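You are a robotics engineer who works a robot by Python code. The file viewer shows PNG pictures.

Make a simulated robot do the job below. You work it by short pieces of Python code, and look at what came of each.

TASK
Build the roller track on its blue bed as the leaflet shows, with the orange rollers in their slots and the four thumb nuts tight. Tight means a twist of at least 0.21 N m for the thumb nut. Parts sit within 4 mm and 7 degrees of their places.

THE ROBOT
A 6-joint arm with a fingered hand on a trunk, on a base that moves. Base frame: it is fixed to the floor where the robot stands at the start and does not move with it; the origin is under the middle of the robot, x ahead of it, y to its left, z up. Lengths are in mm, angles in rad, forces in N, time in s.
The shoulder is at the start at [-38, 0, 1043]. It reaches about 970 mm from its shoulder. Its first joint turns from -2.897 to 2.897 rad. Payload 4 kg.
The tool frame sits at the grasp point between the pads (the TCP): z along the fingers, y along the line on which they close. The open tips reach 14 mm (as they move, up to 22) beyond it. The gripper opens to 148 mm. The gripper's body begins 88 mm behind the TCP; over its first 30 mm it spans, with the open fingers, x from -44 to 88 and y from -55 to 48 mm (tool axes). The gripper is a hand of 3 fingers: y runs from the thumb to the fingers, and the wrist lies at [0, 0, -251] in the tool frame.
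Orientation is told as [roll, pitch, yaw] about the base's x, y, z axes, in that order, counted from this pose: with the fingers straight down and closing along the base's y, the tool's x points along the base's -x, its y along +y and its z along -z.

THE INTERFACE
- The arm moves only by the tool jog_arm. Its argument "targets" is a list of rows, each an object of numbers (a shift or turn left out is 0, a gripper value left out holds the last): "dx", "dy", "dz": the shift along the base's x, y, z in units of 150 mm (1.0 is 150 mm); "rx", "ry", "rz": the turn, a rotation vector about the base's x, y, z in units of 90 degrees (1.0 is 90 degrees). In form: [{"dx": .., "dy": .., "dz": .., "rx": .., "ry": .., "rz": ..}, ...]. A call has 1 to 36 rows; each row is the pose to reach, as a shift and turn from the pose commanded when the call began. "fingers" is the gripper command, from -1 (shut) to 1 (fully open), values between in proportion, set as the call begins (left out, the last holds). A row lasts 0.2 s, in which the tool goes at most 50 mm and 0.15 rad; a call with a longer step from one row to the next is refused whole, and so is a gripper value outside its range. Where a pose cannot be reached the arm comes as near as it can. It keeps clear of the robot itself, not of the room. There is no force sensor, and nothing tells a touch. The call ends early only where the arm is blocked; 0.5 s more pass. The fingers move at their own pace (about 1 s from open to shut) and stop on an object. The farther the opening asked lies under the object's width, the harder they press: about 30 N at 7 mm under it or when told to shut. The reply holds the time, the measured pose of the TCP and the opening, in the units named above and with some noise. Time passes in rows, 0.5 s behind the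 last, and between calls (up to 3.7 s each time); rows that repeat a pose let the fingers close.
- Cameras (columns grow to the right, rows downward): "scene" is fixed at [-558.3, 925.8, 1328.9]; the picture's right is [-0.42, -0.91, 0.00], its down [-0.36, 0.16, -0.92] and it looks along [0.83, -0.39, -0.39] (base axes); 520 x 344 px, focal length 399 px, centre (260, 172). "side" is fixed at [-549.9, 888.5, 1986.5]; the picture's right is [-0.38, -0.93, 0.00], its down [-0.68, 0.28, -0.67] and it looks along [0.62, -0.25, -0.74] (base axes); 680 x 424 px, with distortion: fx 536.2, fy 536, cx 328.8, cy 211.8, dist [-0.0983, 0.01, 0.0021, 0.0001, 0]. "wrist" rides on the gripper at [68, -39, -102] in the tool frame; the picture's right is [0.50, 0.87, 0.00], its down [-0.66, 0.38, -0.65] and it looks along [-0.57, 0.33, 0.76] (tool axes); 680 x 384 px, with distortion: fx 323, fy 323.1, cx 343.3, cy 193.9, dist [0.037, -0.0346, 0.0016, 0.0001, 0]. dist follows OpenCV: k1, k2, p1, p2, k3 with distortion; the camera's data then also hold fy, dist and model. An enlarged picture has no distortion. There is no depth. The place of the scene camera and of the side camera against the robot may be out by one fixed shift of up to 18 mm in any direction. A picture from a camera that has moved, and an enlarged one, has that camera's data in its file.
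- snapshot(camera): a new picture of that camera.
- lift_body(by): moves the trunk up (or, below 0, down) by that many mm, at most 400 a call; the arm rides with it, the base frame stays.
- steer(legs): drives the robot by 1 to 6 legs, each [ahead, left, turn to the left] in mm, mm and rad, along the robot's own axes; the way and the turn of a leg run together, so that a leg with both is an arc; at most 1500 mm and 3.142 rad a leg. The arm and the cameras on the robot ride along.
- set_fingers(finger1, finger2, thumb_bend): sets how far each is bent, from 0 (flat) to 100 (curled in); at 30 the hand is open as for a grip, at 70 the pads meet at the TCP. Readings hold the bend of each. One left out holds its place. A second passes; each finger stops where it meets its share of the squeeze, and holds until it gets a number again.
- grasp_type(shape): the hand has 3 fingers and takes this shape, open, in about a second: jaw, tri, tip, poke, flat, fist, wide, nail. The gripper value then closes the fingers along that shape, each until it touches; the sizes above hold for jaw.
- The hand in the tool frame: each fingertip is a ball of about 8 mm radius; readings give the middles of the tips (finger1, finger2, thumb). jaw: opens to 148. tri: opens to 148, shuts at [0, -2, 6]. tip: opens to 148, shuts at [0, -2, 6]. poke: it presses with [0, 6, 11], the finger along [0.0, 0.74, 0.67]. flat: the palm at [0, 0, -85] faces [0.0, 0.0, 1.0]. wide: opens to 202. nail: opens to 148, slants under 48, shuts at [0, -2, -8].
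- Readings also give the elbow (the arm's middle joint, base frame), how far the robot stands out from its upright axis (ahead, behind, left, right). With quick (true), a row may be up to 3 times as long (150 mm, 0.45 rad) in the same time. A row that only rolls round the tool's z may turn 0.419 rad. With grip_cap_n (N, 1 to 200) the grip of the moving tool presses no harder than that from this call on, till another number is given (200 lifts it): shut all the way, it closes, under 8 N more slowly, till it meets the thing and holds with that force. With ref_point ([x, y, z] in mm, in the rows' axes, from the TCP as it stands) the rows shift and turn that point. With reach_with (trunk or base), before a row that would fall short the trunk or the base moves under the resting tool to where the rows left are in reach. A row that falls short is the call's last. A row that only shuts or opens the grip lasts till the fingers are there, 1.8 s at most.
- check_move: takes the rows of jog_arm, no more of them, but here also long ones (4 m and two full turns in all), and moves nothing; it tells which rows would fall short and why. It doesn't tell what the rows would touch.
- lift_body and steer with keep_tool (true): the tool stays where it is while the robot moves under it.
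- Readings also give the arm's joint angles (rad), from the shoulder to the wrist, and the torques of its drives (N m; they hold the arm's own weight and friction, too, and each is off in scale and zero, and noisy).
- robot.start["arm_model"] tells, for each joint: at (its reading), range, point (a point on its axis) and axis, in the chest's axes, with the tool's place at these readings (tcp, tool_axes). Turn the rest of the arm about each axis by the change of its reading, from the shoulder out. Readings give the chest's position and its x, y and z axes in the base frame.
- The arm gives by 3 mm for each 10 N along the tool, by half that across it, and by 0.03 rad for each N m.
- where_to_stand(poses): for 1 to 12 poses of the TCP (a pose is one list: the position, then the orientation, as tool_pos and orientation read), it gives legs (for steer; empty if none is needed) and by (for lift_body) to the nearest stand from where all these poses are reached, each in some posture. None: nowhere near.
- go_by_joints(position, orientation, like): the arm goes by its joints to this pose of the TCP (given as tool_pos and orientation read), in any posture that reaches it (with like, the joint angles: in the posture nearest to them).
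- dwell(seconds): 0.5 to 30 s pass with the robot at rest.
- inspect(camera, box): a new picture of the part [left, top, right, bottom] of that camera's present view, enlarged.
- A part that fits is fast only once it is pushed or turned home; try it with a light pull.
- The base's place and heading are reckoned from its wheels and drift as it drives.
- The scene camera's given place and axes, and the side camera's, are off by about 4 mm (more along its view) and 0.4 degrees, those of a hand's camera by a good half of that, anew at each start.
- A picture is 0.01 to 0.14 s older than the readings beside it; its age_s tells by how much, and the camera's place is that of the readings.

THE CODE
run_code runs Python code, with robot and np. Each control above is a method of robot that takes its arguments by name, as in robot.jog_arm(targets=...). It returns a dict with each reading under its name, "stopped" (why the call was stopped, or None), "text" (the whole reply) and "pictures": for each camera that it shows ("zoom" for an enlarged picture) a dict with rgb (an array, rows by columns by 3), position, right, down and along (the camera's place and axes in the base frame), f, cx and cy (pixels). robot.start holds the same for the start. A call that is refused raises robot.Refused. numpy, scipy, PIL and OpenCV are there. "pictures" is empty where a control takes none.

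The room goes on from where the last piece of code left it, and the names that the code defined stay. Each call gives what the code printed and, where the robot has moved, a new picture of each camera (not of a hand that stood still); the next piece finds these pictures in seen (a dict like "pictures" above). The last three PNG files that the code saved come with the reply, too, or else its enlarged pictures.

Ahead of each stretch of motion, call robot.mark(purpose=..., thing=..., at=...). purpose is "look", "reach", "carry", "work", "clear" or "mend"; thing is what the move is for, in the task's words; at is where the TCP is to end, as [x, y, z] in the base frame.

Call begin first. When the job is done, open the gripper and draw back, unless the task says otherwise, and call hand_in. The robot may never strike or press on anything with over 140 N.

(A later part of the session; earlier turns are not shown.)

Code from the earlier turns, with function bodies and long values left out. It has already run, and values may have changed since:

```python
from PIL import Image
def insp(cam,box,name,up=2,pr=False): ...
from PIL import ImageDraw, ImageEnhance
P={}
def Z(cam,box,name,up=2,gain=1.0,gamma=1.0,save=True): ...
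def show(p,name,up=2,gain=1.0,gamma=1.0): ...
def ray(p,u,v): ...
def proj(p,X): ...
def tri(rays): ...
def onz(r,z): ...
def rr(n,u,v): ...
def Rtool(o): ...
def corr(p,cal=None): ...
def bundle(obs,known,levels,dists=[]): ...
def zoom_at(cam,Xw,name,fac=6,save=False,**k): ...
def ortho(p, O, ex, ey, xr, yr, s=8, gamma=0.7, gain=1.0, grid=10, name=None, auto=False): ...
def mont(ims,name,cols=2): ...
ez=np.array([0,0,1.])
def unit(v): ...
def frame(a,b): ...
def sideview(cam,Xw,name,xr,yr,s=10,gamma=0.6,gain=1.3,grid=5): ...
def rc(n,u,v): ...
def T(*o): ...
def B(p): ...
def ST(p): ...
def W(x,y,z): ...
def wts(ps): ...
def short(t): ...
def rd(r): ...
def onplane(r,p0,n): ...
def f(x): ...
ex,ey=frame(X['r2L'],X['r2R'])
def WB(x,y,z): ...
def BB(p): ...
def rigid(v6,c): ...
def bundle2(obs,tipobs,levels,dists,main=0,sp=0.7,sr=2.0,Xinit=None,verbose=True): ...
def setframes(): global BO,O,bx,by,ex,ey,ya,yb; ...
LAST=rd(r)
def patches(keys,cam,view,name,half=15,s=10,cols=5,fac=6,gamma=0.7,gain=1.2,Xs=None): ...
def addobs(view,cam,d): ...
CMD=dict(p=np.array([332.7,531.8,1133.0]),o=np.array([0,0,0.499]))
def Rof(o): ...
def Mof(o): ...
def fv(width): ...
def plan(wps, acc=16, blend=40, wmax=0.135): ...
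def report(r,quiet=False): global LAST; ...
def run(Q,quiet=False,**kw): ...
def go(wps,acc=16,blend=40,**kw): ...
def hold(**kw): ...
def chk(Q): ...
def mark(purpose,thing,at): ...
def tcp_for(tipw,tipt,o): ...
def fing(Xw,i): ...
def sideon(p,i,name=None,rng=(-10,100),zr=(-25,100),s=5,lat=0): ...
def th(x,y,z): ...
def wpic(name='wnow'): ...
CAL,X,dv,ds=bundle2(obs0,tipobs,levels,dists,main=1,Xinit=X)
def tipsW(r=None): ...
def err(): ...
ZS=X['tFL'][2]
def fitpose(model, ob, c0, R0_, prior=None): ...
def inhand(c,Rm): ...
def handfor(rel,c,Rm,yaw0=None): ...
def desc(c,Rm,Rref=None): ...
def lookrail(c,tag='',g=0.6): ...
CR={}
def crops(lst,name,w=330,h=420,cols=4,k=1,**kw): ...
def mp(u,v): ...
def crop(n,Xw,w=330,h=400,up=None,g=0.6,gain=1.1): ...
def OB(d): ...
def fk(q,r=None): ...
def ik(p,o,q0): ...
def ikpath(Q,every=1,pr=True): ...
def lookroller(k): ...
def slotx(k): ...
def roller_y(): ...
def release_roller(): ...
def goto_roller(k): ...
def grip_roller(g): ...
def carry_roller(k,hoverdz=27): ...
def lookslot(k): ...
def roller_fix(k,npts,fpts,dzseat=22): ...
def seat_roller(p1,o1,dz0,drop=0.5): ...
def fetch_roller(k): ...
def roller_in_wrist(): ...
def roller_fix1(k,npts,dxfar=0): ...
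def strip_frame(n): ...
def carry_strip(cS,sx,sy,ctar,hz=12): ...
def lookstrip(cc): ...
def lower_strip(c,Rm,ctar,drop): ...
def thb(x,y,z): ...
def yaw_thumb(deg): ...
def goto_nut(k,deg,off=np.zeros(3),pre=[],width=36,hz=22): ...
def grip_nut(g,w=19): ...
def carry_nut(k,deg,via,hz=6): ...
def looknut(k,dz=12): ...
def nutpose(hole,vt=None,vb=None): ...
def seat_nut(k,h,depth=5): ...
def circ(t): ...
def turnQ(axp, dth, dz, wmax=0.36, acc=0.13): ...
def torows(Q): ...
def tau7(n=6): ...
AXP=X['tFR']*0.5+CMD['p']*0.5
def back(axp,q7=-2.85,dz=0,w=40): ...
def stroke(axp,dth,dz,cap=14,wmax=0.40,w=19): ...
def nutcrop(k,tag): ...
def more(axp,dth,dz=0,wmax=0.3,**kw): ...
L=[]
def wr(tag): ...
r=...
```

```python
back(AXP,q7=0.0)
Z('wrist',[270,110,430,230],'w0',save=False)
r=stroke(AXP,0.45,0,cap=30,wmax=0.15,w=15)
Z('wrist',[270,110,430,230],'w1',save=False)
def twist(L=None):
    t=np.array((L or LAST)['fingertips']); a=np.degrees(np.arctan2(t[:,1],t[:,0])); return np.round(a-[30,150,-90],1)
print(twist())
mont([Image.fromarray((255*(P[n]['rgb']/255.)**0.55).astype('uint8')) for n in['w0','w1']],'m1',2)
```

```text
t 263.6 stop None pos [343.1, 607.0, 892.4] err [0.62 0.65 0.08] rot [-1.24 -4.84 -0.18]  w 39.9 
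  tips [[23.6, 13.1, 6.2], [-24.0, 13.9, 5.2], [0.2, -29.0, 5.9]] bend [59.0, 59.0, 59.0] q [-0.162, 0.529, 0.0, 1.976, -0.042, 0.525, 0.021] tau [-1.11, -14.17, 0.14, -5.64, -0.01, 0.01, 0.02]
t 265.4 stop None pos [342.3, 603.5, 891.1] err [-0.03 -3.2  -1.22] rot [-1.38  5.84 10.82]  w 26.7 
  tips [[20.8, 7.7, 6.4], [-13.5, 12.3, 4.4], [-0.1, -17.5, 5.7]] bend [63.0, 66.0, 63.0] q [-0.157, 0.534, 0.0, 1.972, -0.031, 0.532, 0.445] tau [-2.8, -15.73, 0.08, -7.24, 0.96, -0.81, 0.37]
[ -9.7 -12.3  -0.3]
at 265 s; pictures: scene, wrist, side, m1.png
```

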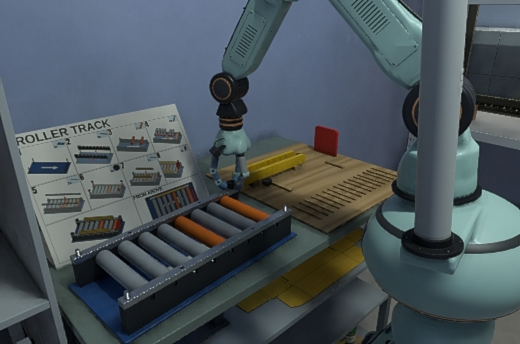

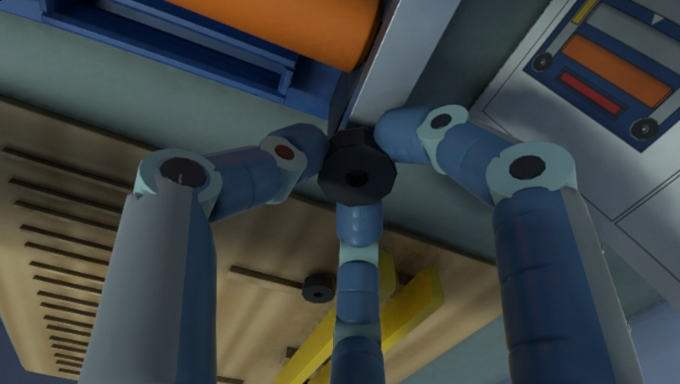

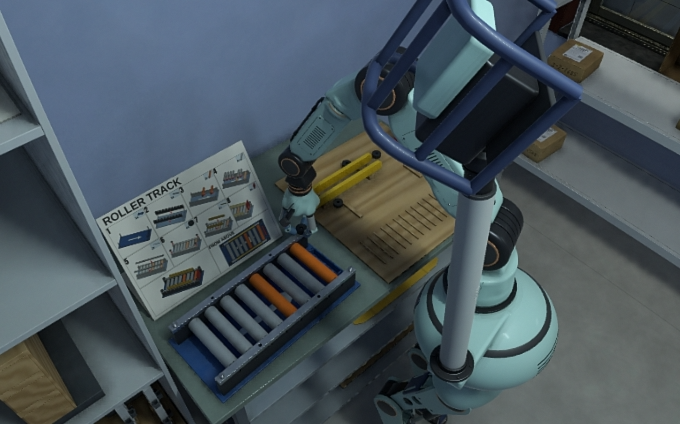

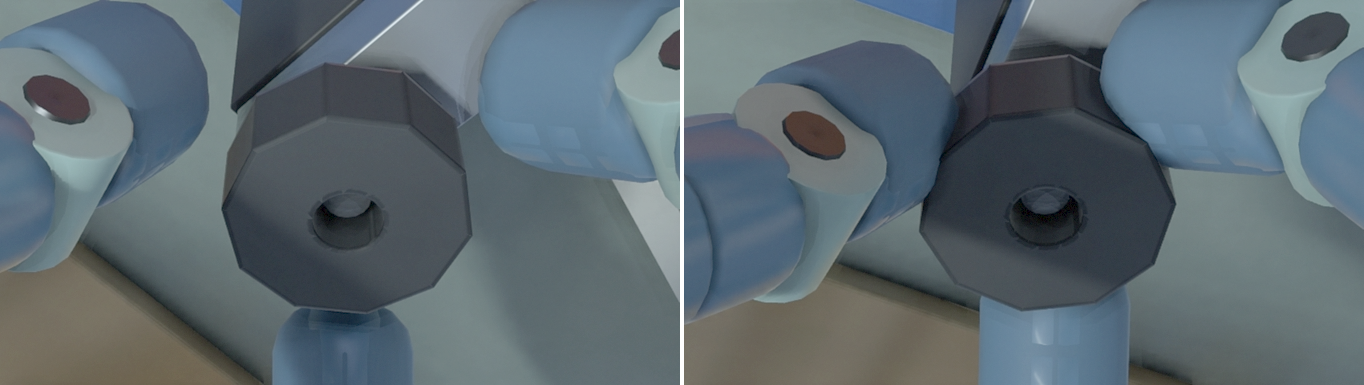

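```python
r=more(AXP,0.13,wmax=0.08); print(twist())
Z('wrist',[270,110,430,230],'w2',save=False)
mont([Image.fromarray((255*(P[n]['rgb']/255.)**0.55).astype('uint8')) for n in['w1','w2']],'m1',2)
```

```text
t 266.3 stop None pos [341.8, 603.9, 891.2] err [-0.52 -2.92 -1.12] rot [-4.5   4.56 15.81]  w 26.7 
  tips [[20.4, 6.4, 4.9], [-12.6, 11.5, 3.8], [-0.4, -18.5, 4.6]] bend [63.0, 66.0, 63.0] q [-0.161, 0.534, 0.0, 1.97, -0.04, 0.534, 0.581] tau [-2.34, -15.74, 0.43, -9.19, 0.95, -1.03, 0.4]
[-12.6 -12.4  -1.2]
at 266 s; pictures: scene, wrist, side, m1.png
```

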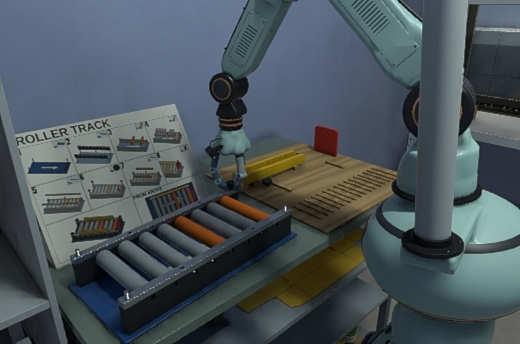

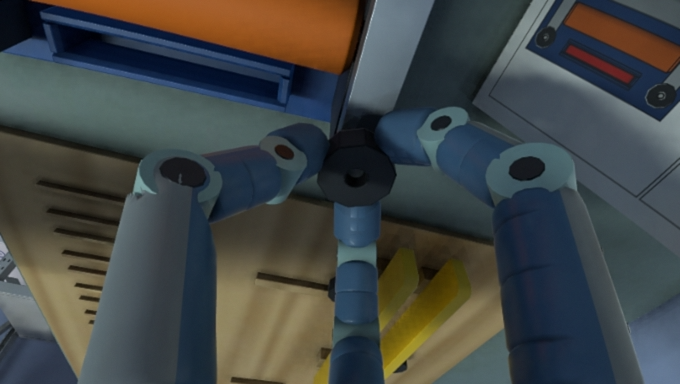

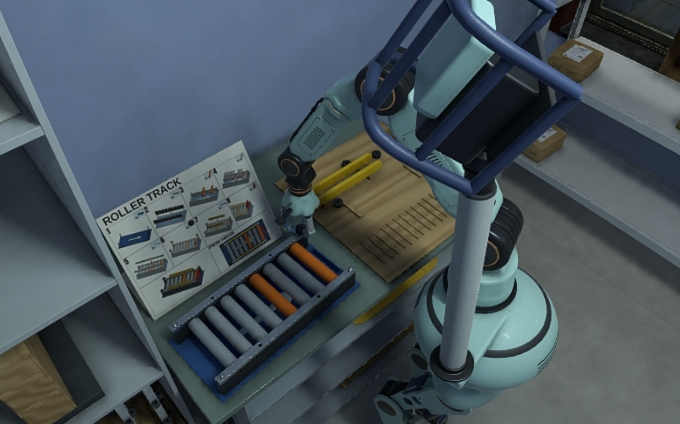

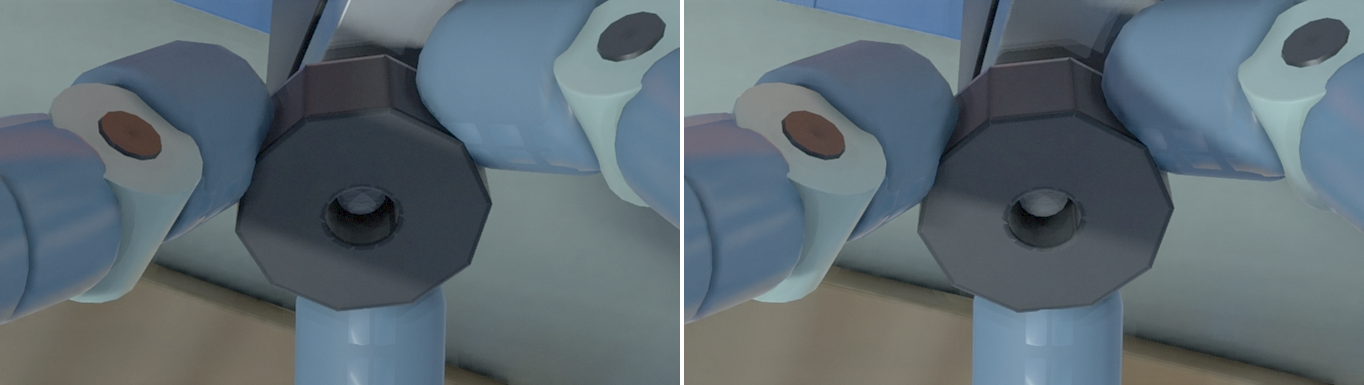

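```python
print(B(X['tFR']),B(X['nC']),CMD['o'],yaw_thumb(253))
p0=CMD['p'].copy()
mark('clear','thumb nut',p0+ez*35)
hold(fingers=fv(38))
g=goto_nut('nC',253,pre=[(p0+ez*16,None,10,5),(p0+ez*50,None,30)])
def wristmarks(pts,name='m2',box=None):
    w=corr(dict(robot.snapshot(camera='wrist')['pictures']['wrist'],cam='wrist'))
    return w
zoom_at('wrist',X['nC'],'wN',fac=3)
for cam in['scene','side']: zoom_at(cam,X['nC'],cam[:2]+'N')
crops([(n,X['nC']) for n in['wN','scN','siN']],'m1',w=220,h=220,k=2,cols=3,g=0.55,gain=1.2)
print(BB(g))
```

```text
[-126.41 -192.59  888.44] [295.14 -57.85 825.73] [ 0.    0.   -1.47] -1.5436468470693114
t 267.2 stop None pos [343.6, 607.4, 890.7] err [ 1.28  0.58 -1.62] rot [-3.98 -0.39  4.82]  w 37.5 
  tips [[24.2, 10.0, 4.8], [-17.8, 14.5, 4.7], [-0.1, -24.2, 4.9]] bend [60.0, 63.0, 60.0] q [-0.162, 0.536, 0.0, 1.963, -0.042, 0.538, 0.597] tau [-0.2, -14.07, 0.09, -5.75, 0.06, -0.08, -0.02]
rows 16 1.9723598859126077 0.5519141654473726 -0.19525867368897612 0.591729888432941
t 270.9 stop None pos [604.3, 251.0, 849.4] err [0.03 0.6  1.37] rot [-2.05  1.95 -3.36]  w 37.4 
  tips [[22.6, 13.3, 6.0], [-22.4, 13.2, 5.3], [0.9, -27.0, 5.9]] bend [60.0, 61.0, 60.0] q [0.613, 0.963, 0.0, 1.229, 0.08, 0.862, -0.187] tau [1.44, -18.77, 0.19, -7.22, 0.05, -0.05, -0.05]
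[634.98 195.07 826.03]
at 271 s; pictures: scene, wrist, side, m1.png
```

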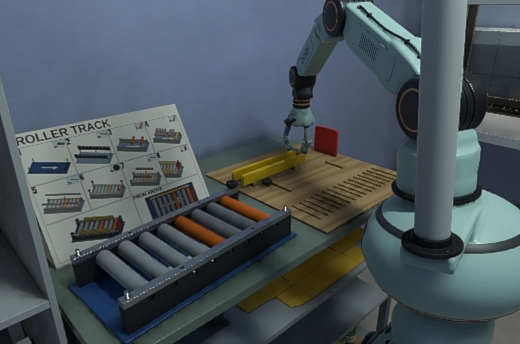

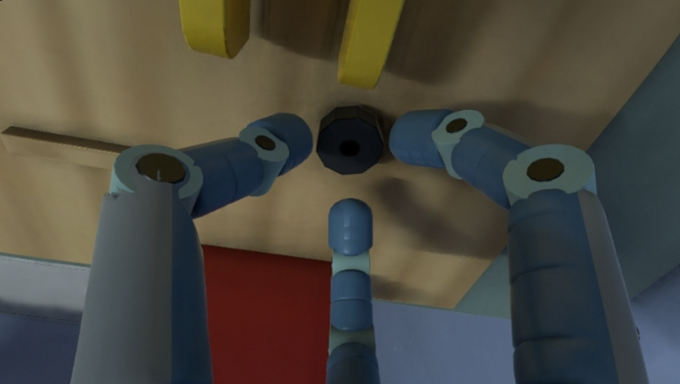

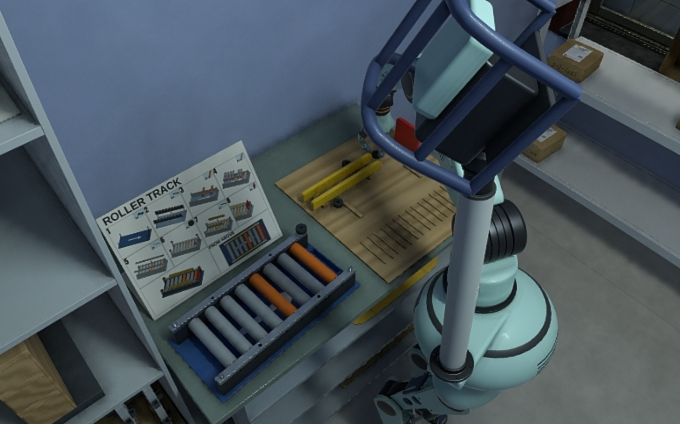

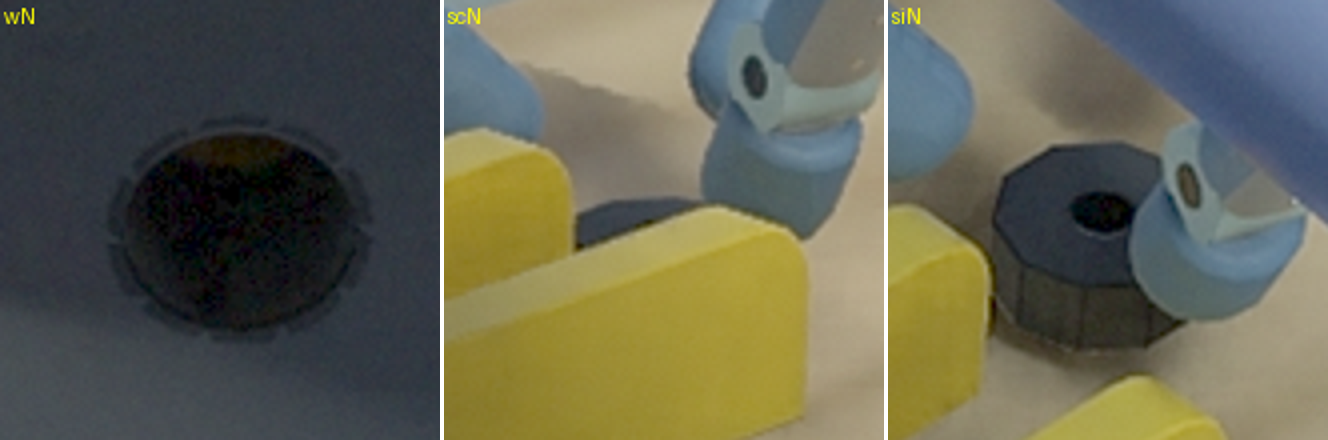

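```python
print('FL',B(X['tFL']),'base',B(np.array([-6,330,0.])))
grip_nut(g)
print(circ(LAST['fingertips']))
carry_nut('tFL',50,[(W(-90,-205,948),0.55)])
looknut('tFL')
```

```text
FL [-535.6  -221.16  888.4 ] base [  25.47 -611.06    0.  ]
t 272.4 stop None pos [603.6, 250.8, 826.7] err [-0.67  0.4   0.67] rot [-2.05  1.95 -3.36]  w 37.4 
  tips [[22.6, 13.3, 6.0], [-22.4, 13.2, 5.3], [0.9, -27.0, 5.9]] bend [60.0, 61.0, 60.0] q [0.613, 1.007, 0.0, 1.213, 0.082, 0.834, -0.19] tau [1.04, -18.48, 0.06, -7.25, 0.09, -0.08, -0.05]
t 273.3 stop None pos [603.9, 250.9, 826.8] err [-0.37  0.5   0.77] rot [-2.05  1.95 -3.36]  w 28.2 
  tips [[17.2, 10.3, 5.2], [-14.6, 10.5, 4.6], [0.2, -20.7, 5.1]] bend [64.0, 65.0, 62.0] q [0.611, 1.007, 0.0, 1.213, 0.082, 0.834, -0.188] tau [0.88, -18.38, 0.63, -7.46, 0.13, -0.07, -0.01]
(array([ 1.23, -1.1 ]), np.float64(19.62466103860923))
rows 28 2.0309394863665986 0.7921435428638822 0.6200486012129837 [-0.77  1.08  0.    0.8  -0.08  1.19 -1.54]
t 279.4 stop None pos [184.9, 984.9, 913.7] err [-0.19 -1.09  1.2 ] rot [ 4.07  2.91 -4.18]  w 28.4 
  tips [[15.7, 7.8, 3.9], [-15.2, 8.5, 3.3], [0.0, -19.7, 5.9]] bend [65.0, 65.0, 62.0] q [-0.771, 1.079, 0.0, 0.799, -0.08, 1.182, -1.534] tau [-2.17, -20.51, 0.6, -8.01, 0.12, -0.13, 0.0]
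at 279 s; pictures: scene, wrist, side, m1.png
```

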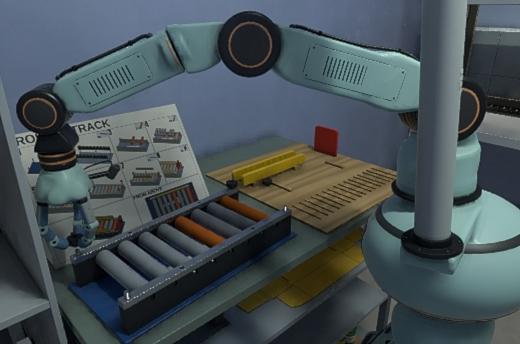

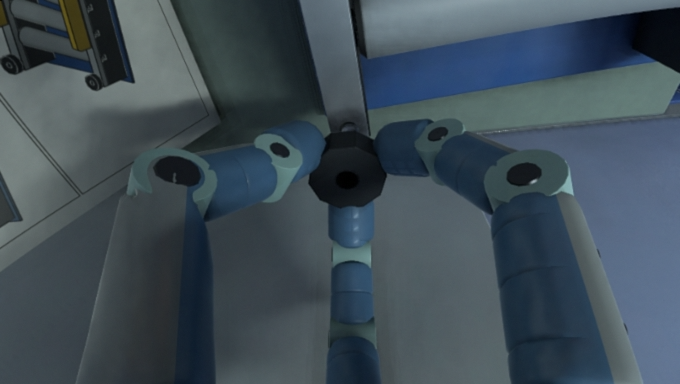

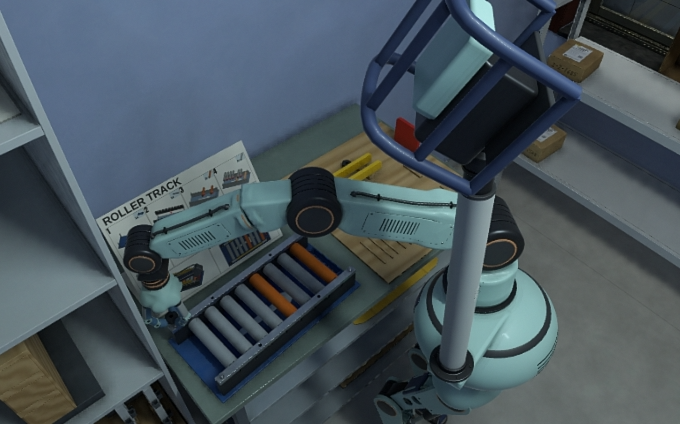

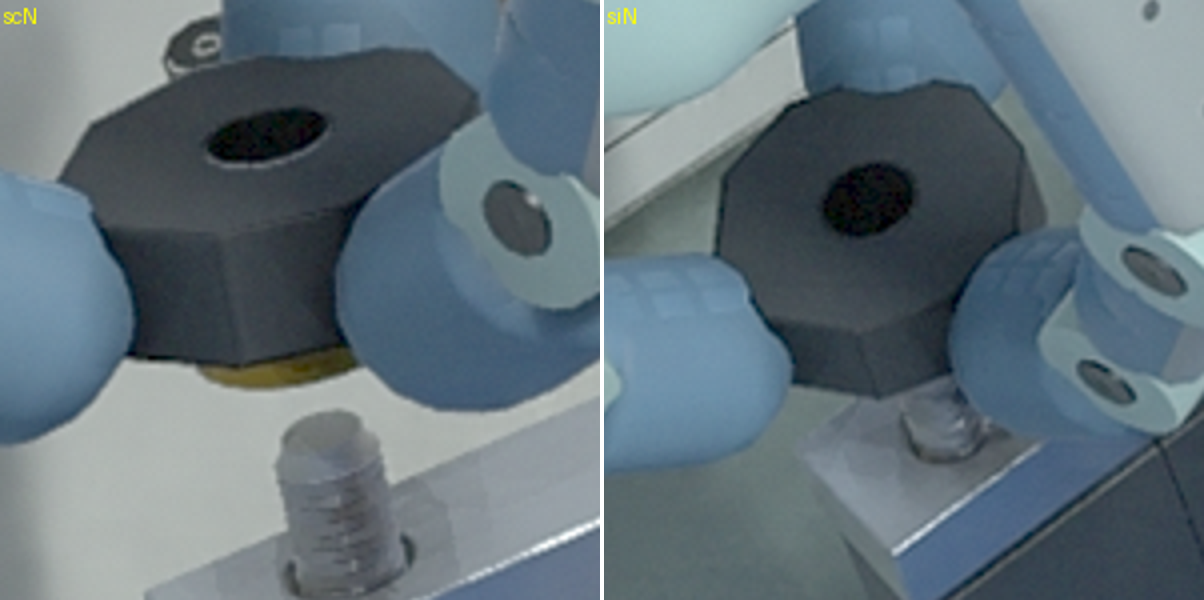

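```python
h,ax=nutpose([(268,135),(869,199)],[(220,233),(860,332)],[(243,364),(877,398)])
s,e=T(mp(323,432),mp(940,410)); print('stud',BB(s),e, 'on z',BB(onz(*mp(323,432),ZS)) if False else '')
print('model',BB(X['tFL']))
for n in['scN','siN']:
    c=corr(P[n]) if 'corr' not in P[n] else P[n]
print(CR)
import inspect as _i
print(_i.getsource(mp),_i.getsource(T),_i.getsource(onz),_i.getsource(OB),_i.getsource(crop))
```

```text
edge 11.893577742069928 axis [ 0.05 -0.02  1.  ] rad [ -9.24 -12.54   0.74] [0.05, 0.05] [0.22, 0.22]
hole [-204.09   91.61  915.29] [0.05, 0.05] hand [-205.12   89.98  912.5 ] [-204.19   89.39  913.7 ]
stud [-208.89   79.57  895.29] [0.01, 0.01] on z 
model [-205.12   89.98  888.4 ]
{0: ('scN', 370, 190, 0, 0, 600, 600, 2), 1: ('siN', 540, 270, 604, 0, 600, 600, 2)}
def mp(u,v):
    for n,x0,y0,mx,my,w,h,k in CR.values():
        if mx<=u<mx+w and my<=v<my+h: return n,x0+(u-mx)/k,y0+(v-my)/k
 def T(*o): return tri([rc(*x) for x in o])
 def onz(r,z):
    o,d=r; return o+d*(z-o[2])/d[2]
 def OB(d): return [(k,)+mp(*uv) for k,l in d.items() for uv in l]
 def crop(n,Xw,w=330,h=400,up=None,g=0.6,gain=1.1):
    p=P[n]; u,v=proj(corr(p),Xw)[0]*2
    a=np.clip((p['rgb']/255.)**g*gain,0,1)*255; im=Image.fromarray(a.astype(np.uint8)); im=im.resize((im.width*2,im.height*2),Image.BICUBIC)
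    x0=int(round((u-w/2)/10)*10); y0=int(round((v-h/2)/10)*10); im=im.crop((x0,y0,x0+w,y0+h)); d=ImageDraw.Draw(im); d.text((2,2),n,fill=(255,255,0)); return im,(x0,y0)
at 279 s; pictures: none, as the robot has not moved
```

```python
def topx(Xw):
    out=[]
    for n,x0,y0,mx,my,w,hh,k in CR.values():
        u,v=proj(corr(P[n]),Xw)[0]*2; out.append((round(mx+(u-x0)*k),round(my+(v-y0)*k)))
    return out
print(topx(X['tFL']),topx(X['tFL']-ez*13.4))
print(BB(onz(rc(*mp(323,432)),ZS)), BB(T(mp(348,563),mp(944,428))[0]))
```

```text
[(327, 435), (927, 357)] [(357, 575), (956, 426)]
[-205.13   90.64  888.4 ] [-206.17   89.2   877.02]
at 279 s; pictures: none, as the robot has not moved
```

```python
h2=WB(-204.5,91.5,915.3)
seat_nut('tFL',h2,8.2)
looknut('tFL')
```

```text
t 281.0 stop None pos [182.6, 986.9, 897.0] err [-0.85  0.93  1.79] rot [ 5.37  0.4  -4.18]  w 28.6 
  tips [[15.7, 7.8, 3.9], [-15.2, 8.5, 3.3], [0.0, -19.7, 5.9]] bend [65.0, 65.0, 62.0] q [-0.773, 1.101, 0.0, 0.803, -0.082, 1.154, -1.531] tau [-0.86, -17.92, 0.3, -6.29, -0.36, -0.11, -0.04]
at 281 s; pictures: scene, wrist, side, m1.png
```

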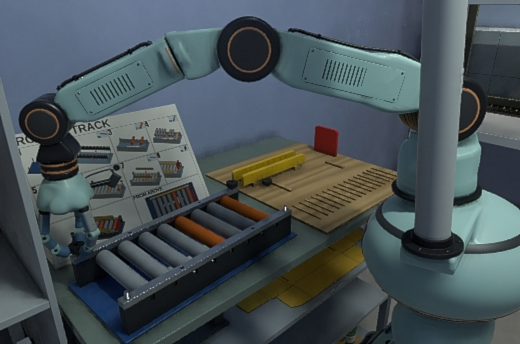

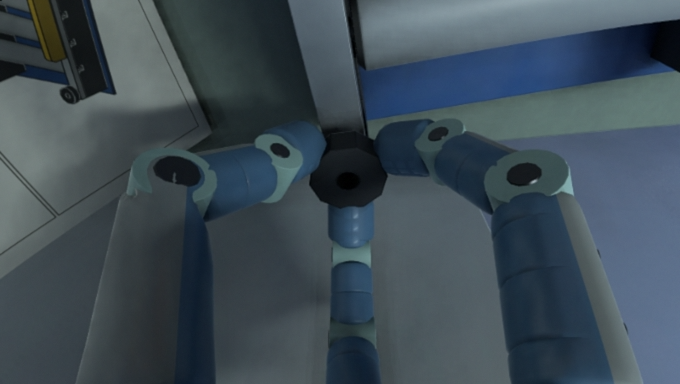

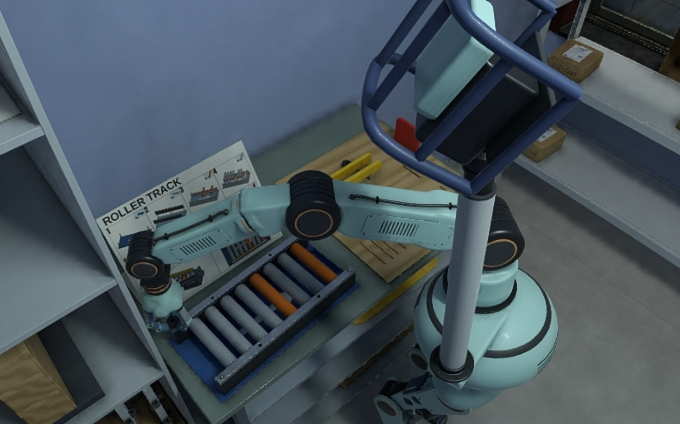

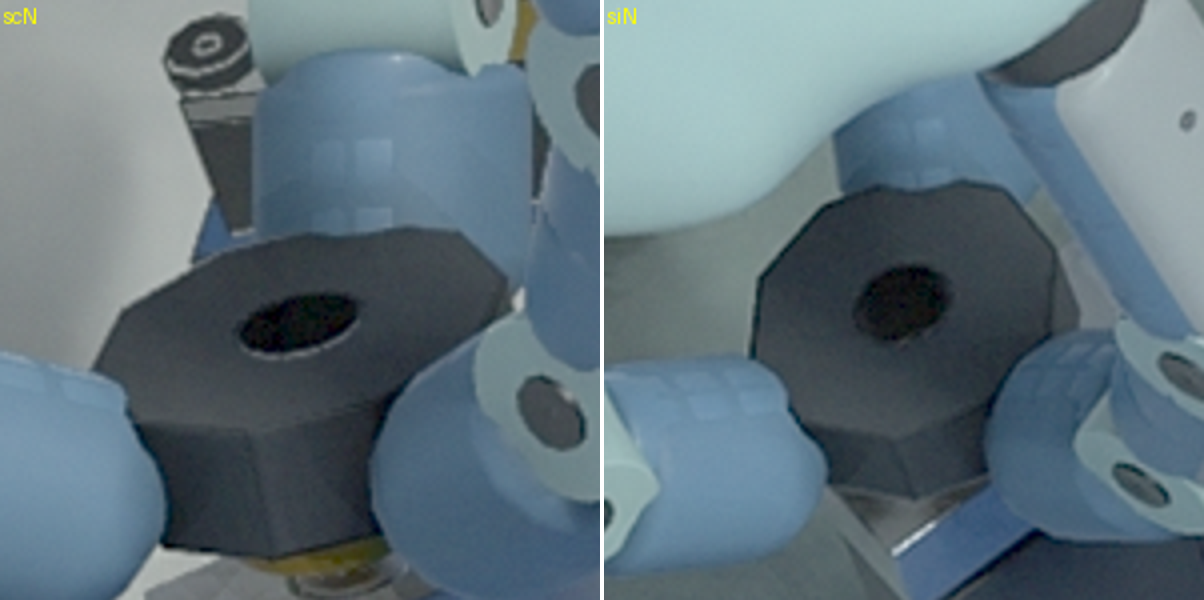

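```python
h,ax=nutpose([(299,323),(902,303)])
w=corr(dict(seen['wrist'],cam='wrist')); P['wtmp']=dict(seen['wrist'],cam='wrist')
for uv in [(470,134),(600,129),(670,126)]:
    try: print(BB(onz(rc('wtmp',*uv),805)),B(onz(rc('wtmp',*uv),805)))
    except Exception as e: print(e)
cp=CMD['p']+Mof(CMD['o'])@np.array([68,-39,-102.])
zoom_at('side',cp,'a',fac=5); zoom_at('scene',cp,'b',fac=3)
ims=[]
for n in 'ab':
    im=Image.fromarray((255*(P[n]['rgb']/255.)**0.6).astype('uint8')); d=ImageDraw.Draw(im)
    for r_,col in[(55,'red'),(100,'yellow')]:
        pts=[tuple(proj(corr(P[n]),CMD['p']+ez*110+r_*np.array([np.cos(a),np.sin(a),0]))[0]) for a in np.linspace(0,6.3,60)]; d.line(pts,fill=col)
    u,v=proj(corr(P[n]),cp)[0]; d.ellipse([u-3,v-3,u+3,v+3],outline='lime')
    for z in [900,1000,1100]:
        d.line([tuple(proj(corr(P[n]),W(-600,y,z))[0]) for y in(-296,-100)],fill='cyan')
    d.line([tuple(proj(corr(P[n]),W(-600,-296,z))[0]) for z in(800,1300)],fill='cyan')
    ims.append(im)
mont(ims,'m2',2)
```

```text
hole [-205.38   90.01  899.09] [0.0, 0.0] hand [-205.73   88.47  895.21] [-206.92   88.03  897.  ]
'up'
'up'
'up'
at 281 s; pictures: m2.png
```

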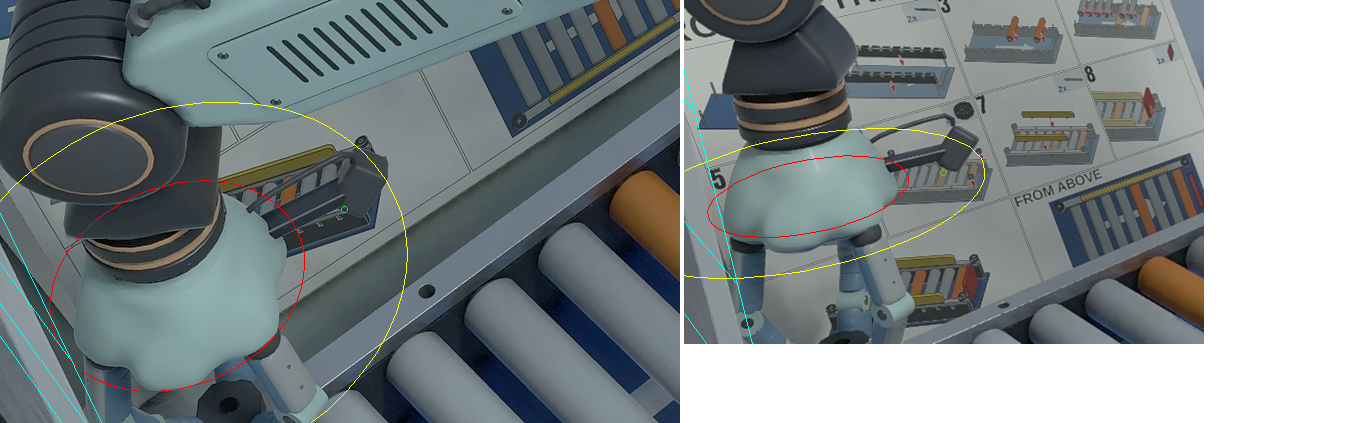

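```python
def turnQ(axp,dth,dz,wmax=0.36,acc=0.13,centre=False):
    n=2
    while True:
        k=np.arange(n)+0.5; v=np.minimum(np.minimum(k+0.3,n-k+0.1)*acc,wmax)
        if v.sum()>=abs(dth): break
        n+=1
    s=np.cumsum(v)/v.sum(); d0=CMD['p']-axp; Q=[]
    for f in s:
        a=dth*f; c,s_=np.cos(a),np.sin(a); d=d0*((1-f) if centre else 1)
        Q.append([axp[0]+c*d[0]-s_*d[1],axp[1]+s_*d[0]+c*d[1],CMD['p'][2]+dz*f,0,0,CMD['o'][2]+a])
    return np.array(Q)
def q7cmd(): return Q7REF[0]-(CMD['o'][2]-Q7REF[1])
def back(axp,q7=-2.88,dz=0,w=40,quiet=True):
    return run(turnQ(axp,q7cmd()-q7,dz,wmax=0.41,acc=0.18,centre=True),fingers=fv(w),quiet=quiet)
def stroke(axp,dth,dz,cap=14,wmax=0.40,w=19,quiet=True):
    global CUM
    Q=np.vstack([np.r_[CMD['p'],CMD['o']],turnQ(axp,-dth,dz,wmax=wmax,acc=0.17)])
    r=run(Q,fingers=fv(w),grip_cap_n=cap,quiet=quiet); CUM+=dth; stat(); return r
def more(axp,dth,dz=0,wmax=0.3,quiet=True,**kw):
    global CUM
    r=run(turnQ(axp,-dth,dz,wmax=wmax,acc=0.15),quiet=quiet,**kw); CUM+=dth; stat(); return r
def stat(): print('t',LAST['time'],'cum %.2f'%CUM,'q7',LAST['joint angles'][6],'tau7',LAST['joint torques'][6],'tau2',LAST['joint torques'][1],'twist',twist(),'err',err(),'w',LAST['gripper_width'])
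def bottomed(): return LAST['joint torques'][6]>0.19 or twist().mean()<-7
Q7REF=(LAST['joint angles'][6],CMD['o'][2]); CUM=0
AXP=WB(-205.3,90.0,ZS)
mark('work','thumb nut',AXP+ez*4)
more(AXP,0.19-q7cmd(),-0.2,wmax=0.3,grip_cap_n=14)
```

```text
t 283.0 cum 1.72 q7 0.187 tau7 -0.03 tau2 -17.34 twist [-4.5  4.  -1. ] err [0.31 0.84 2.09] w 29.8
at 283 s; pictures: scene, wrist, side
```

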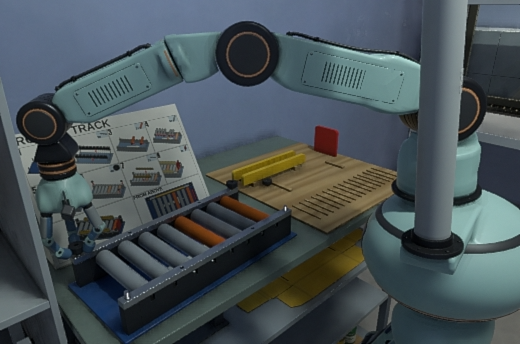

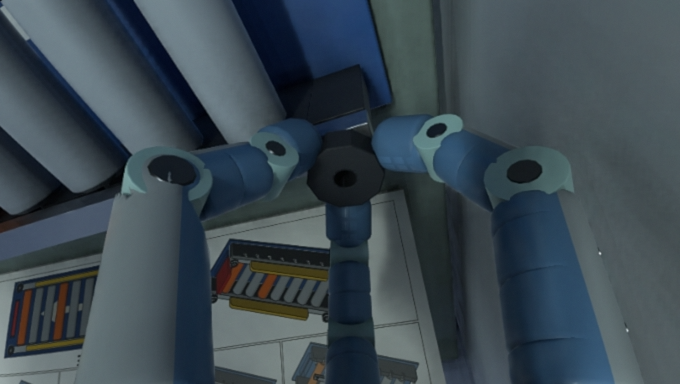

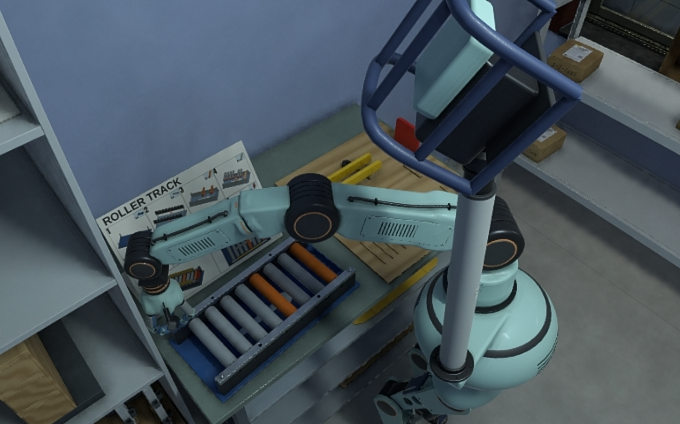

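```python
Z('wrist',[340,0,680,384],'wp',save=False)
p=P['wp']; print(p['rgb'].shape,p['up'])
im=Image.fromarray((255*(p['rgb']/255.)**0.55).astype('uint8')); d=ImageDraw.Draw(im)
for x,col in[(-590,'red'),(-600,'cyan'),(-610,'yellow')]:
    d.line([tuple(proj(corr(p),W(x,y,805))[0]) for y in np.linspace(-330,-100,10)],fill=col)
im=im.resize((im.width*2,im.height*2),Image.BICUBIC); im.save('m2.png')
```

```text
(385, 680, 3) 2
at 283 s; pictures: m2.png
```

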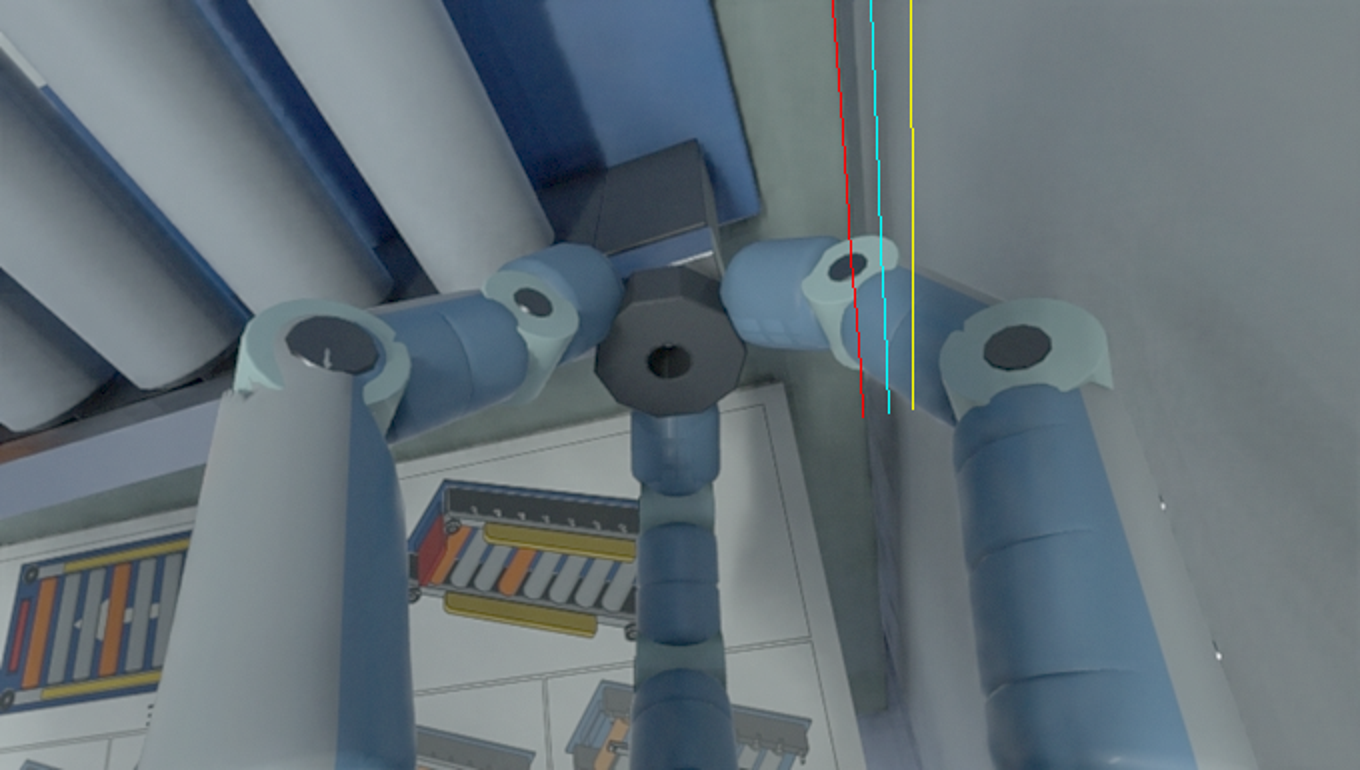

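```python
for uv in[(915,765),(893,640),(872,440)]:
    r_=rc('wp',*uv); o,d=r_
    print([np.round(B(o+d*((y-B(o)[1])/(d@ey))),0) for y in(0,30,60,100)])
M=Mof(CMD['o']); p0=np.array(LAST['tool_pos'])
for ang,pts,side in[(30,[(1017,347),(1111,388),(1108,340),(848,267)],-1),(-90,[(333,345),(237,392),(243,345),(532,301)],1)]:
    e=M@np.array([np.cos(np.radians(ang)),np.sin(np.radians(ang)),0]); n=np.cross(ez,e)
    camp=corr(P['wp'])['position']; n=n*np.sign((camp-p0)@n)
    for uv in pts:
        o,d=rc('wp',*uv); t=((p0+n*9.5-o)@n)/(d@n); q=o+d*t-p0; print(ang,uv,round(q@e,1),round(q[2],1))
```

```text
[array([-582.,   -0.,  903.]), array([-584.,   30.,  894.]), array([-587.,   60.,  884.]), array([-591.,  100.,  872.])]
[array([-587.,    0.,  851.]), array([-590.,   30.,  836.]), array([-594.,   60.,  822.]), array([-598.,  100.,  802.])]
[array([-608.,   -0.,  727.]), array([-613.,   30.,  700.]), array([-619.,   60.,  673.]), array([-626.,  100.,  636.])]
30 (1017, 347) 50.1 39.9
30 (1111, 388) 55.1 50.1
30 (1108, 340) 57.9 43.8
30 (848, 267) 36.6 9.7
-90 (333, 345) 52.1 40.5
-90 (237, 392) 57.1 51.5
-90 (243, 345) 59.4 45.3
-90 (532, 301) 31.9 15.7
at 283 s; pictures: none, as the robot has not moved
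```

```python
p=P['wtmp']; a=(255*np.clip((p['rgb']/255.)**0.6*1.2,0,1)).astype('uint8')
im=Image.fromarray(a).crop((400,100,680,384)).resize((840,852),Image.BICUBIC)
zoom_at('scene',W(-600,-296,1000),'b',fac=3); zoom_at('side',W(-600,-296,1000),'a',fac=3)
ims=[im]+[Image.fromarray((255*(P[n]['rgb']/255.)**0.6).astype('uint8')) for n in 'ba']
Mi=Image.new('RGB',(840+684,852),'white'); Mi.paste(ims[0],(0,0)); Mi.paste(ims[1],(844,0)); Mi.paste(ims[2],(844,400)); Mi.save('m2.png')
```

```text
at 283 s; pictures: m2.png
```

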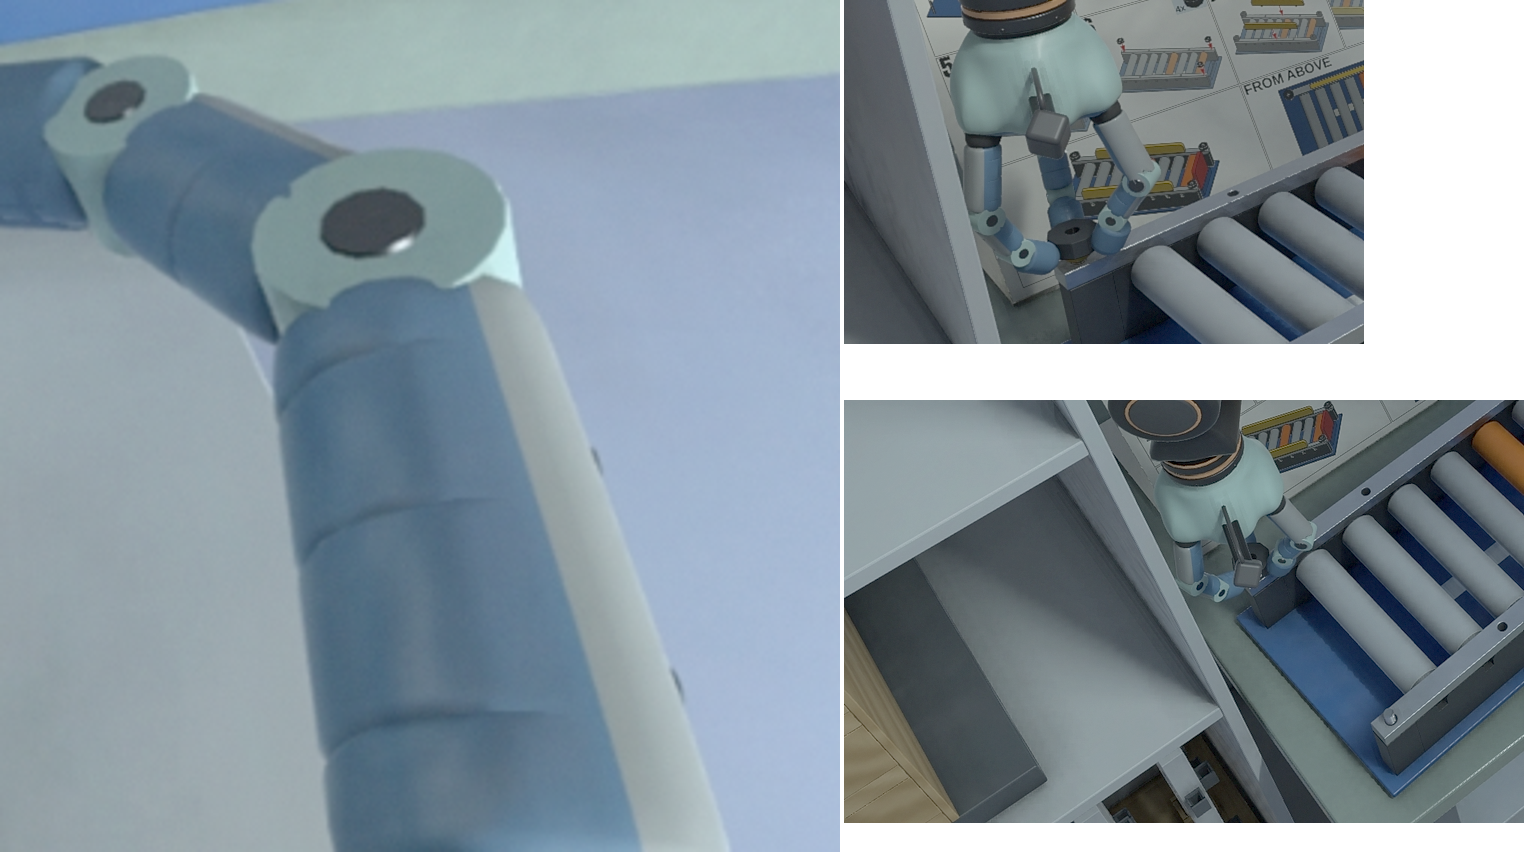

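```python
P['wtmp']['up']=1
Ls=[]
for n,pts,k in[('wtmp',[(480,211.7),(490.7,232.7)],1),('b',[(70,0),(156,340)],2),('a',[(243,0),(411,360)],2)]:
    for u,v in pts:
        o,d=rc(n,u*k,v*k); o2=B(o)[:2]; d2=np.array([d@ex,d@ey]); d2/=np.linalg.norm(d2); Ls.append((n,o2,d2)); print(n,o2,np.degrees(np.arctan2(d2[1],d2[0])))
for a_ in Ls[:2]:
    for b_ in Ls[2:]:
        t=np.linalg.solve(np.c_[a_[2],-b_[2]],b_[1]-a_[1]); print(b_[0],a_[1]+a_[2]*t[0])
```

```text
wtmp [-455.79 -227.74] -155.18029638390914
wtmp [-455.79 -227.74] -155.01849207899272
b [-723.83 -935.97] 79.42192706714744
b [-723.83 -935.97] 79.43101582042067
a [-687.11 -944.47] 82.66752762912343
a [-687.11 -944.47] 83.23539638128123
b [-604.41 -296.47]
b [-604.52 -296.53]
a [-603.69 -296.14]
a [-610.59 -299.33]
b [-604.51 -297.03]
b [-604.63 -297.08]
a [-603.76 -296.68]
a [-610.66 -299.89]
at 283 s; pictures: none, as the robot has not moved
```

```python
L=[]
for i in range(7):
    back(AXP,-2.88,w=39)
    if i in(0,3): L.append(nutcrop('tFL','b%d'%i))
    stroke(AXP,3.08,-0.35)
    if i in(0,2,4,6): L.append(nutcrop('tFL','s%d'%i))
    if bottomed(): break
crops(L,'m1',w=200,h=200,k=2,cols=3,g=0.55,gain=1.2); print(CMD)
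```

```text
t 288.1 cum 4.80 q7 0.206 tau7 0.04 tau2 -21.16 twist [-2.7 -0.4 -1.4] err [-1.04 -0.76 -1.56] w 25.3
t 293.7 cum 7.88 q7 0.204 tau7 0.0 tau2 -22.74 twist [-2.3  0.6  0.6] err [-0.94 -0.66 -0.61] w 25.7
t 299.7 cum 10.96 q7 0.19 tau7 -0.03 tau2 -22.56 twist [-0.   1.6 -0.3] err [-0.34 -0.86 -0.36] w 25.4
t 305.5 cum 14.04 q7 0.195 tau7 0.01 tau2 -21.19 twist [-0.   2.9  0.3] err [ 0.96 -0.66  1.29] w 30.5
t 311.3 cum 17.12 q7 0.201 tau7 -0.03 tau2 -21.19 twist [-0.9  0.  -1.6] err [-0.24 -0.06 -0.06] w 26.6
t 317.1 cum 20.20 q7 0.201 tau7 -0.03 tau2 -22.36 twist [-1.4  1.3 -2. ] err [-0.34 -0.16  0.39] w 30.6
t 323.1 cum 23.28 q7 0.199 tau7 0.0 tau2 -20.68 twist [ 2.4 -1.2 -0.6] err [-0.44  0.64  0.34] w 24.7
{'p': array([185.04, 986.16, 892.56]), 'o': array([ 0.  ,  0.  , -0.46])}
at 323 s; pictures: scene, wrist, side, m1.png
```

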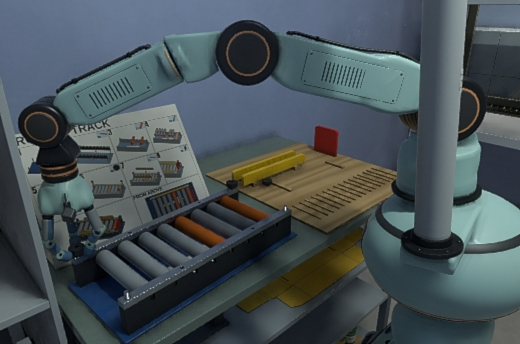

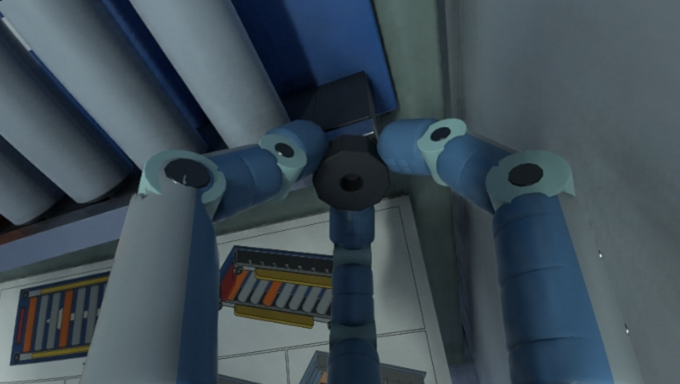

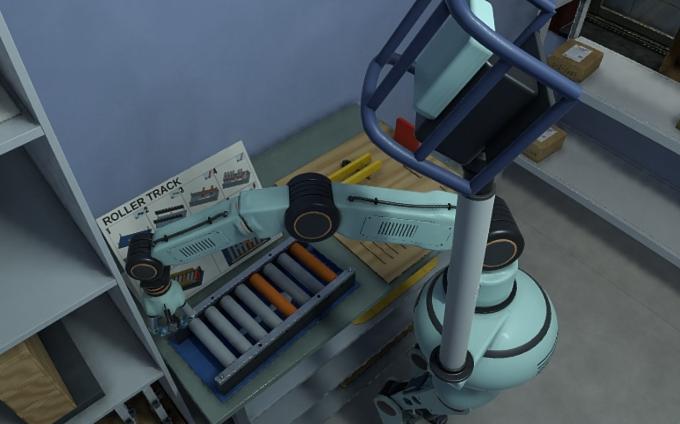

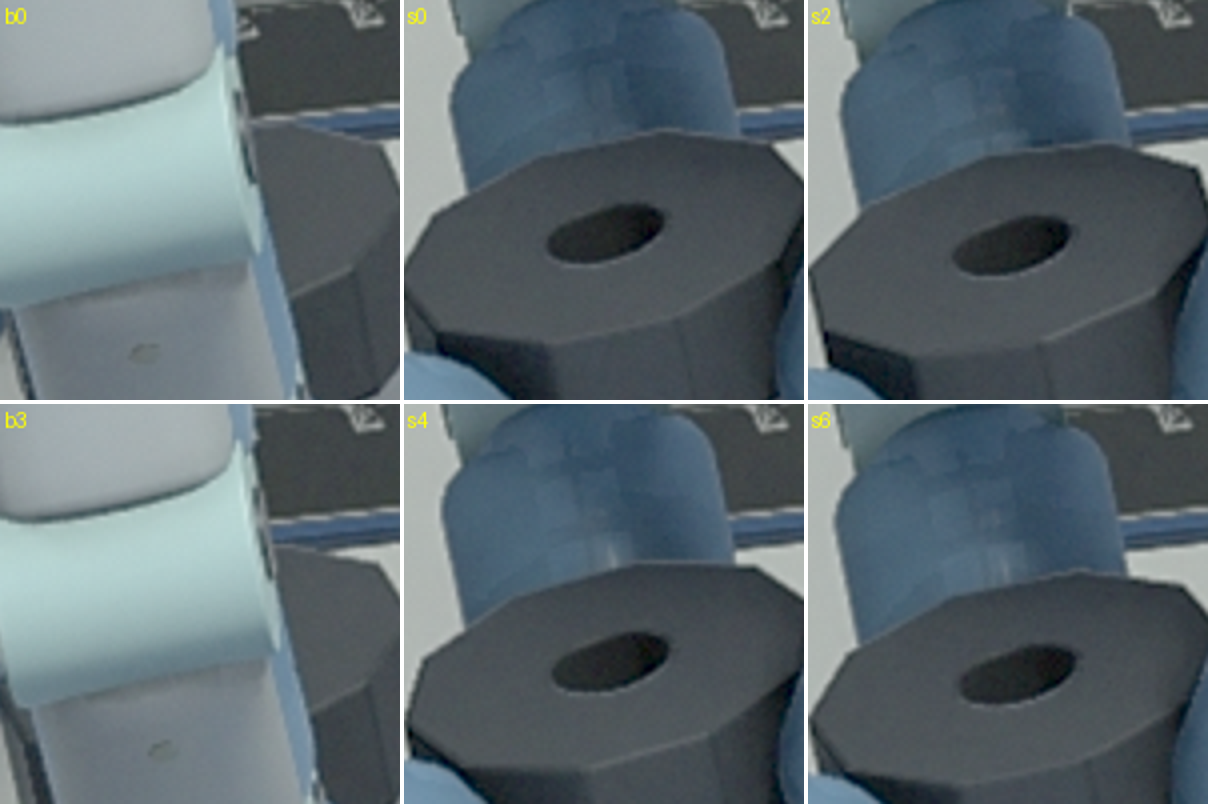

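```python
back(AXP,-2.88,w=39)
stroke(AXP,3.08,-0.3)
if not bottomed():
    back(AXP,-2.1,w=39)
    stroke(AXP,1.0,-0.1,cap=30,wmax=0.3,w=15)
else:
    back(AXP,-0.8,w=39)
    stroke(AXP,0.45,0,cap=30,wmax=0.15,w=15)
while LAST['joint torques'][6]<0.3 and q7cmd()<0.2-0.15:
    more(AXP,min(0.35 if LAST['joint torques'][6]<0.2 else 0.25,0.2-q7cmd()),wmax=0.15)
looknut('tFL',dz=0)
```

```text
t 328.8 cum 26.36 q7 0.204 tau7 -0.01 tau2 -21.82 twist [0.1 4.1 0.6] err [ 0.36 -0.46 -0.26] w 25.9
t 333.5 cum 27.36 q7 -1.108 tau7 0.02 tau2 -23.78 twist [-2.3  0.3  0.8] err [0.26 0.04 0.64] w 28.1
t 334.7 cum 27.71 q7 -0.757 tau7 -0.03 tau2 -24.48 twist [-2.3 -2.4  0.6] err [0.06 0.04 0.54] w 28.3
t 335.6 cum 28.06 q7 -0.41 tau7 0.14 tau2 -24.75 twist [-3.6 -2.4  0.6] err [0.06 0.44 0.44] w 28.3
t 336.6 cum 28.41 q7 -0.065 tau7 0.18 tau2 -24.89 twist [-6.5 -2.4  0.6] err [0.26 0.54 0.44] w 28.3
t 337.6 cum 28.66 q7 0.185 tau7 0.33 tau2 -25.29 twist [-6.4 -4.8  1.8] err [-0.04  0.04 -1.56] w 28.4
at 338 s; pictures: scene, wrist, side, m1.png
```

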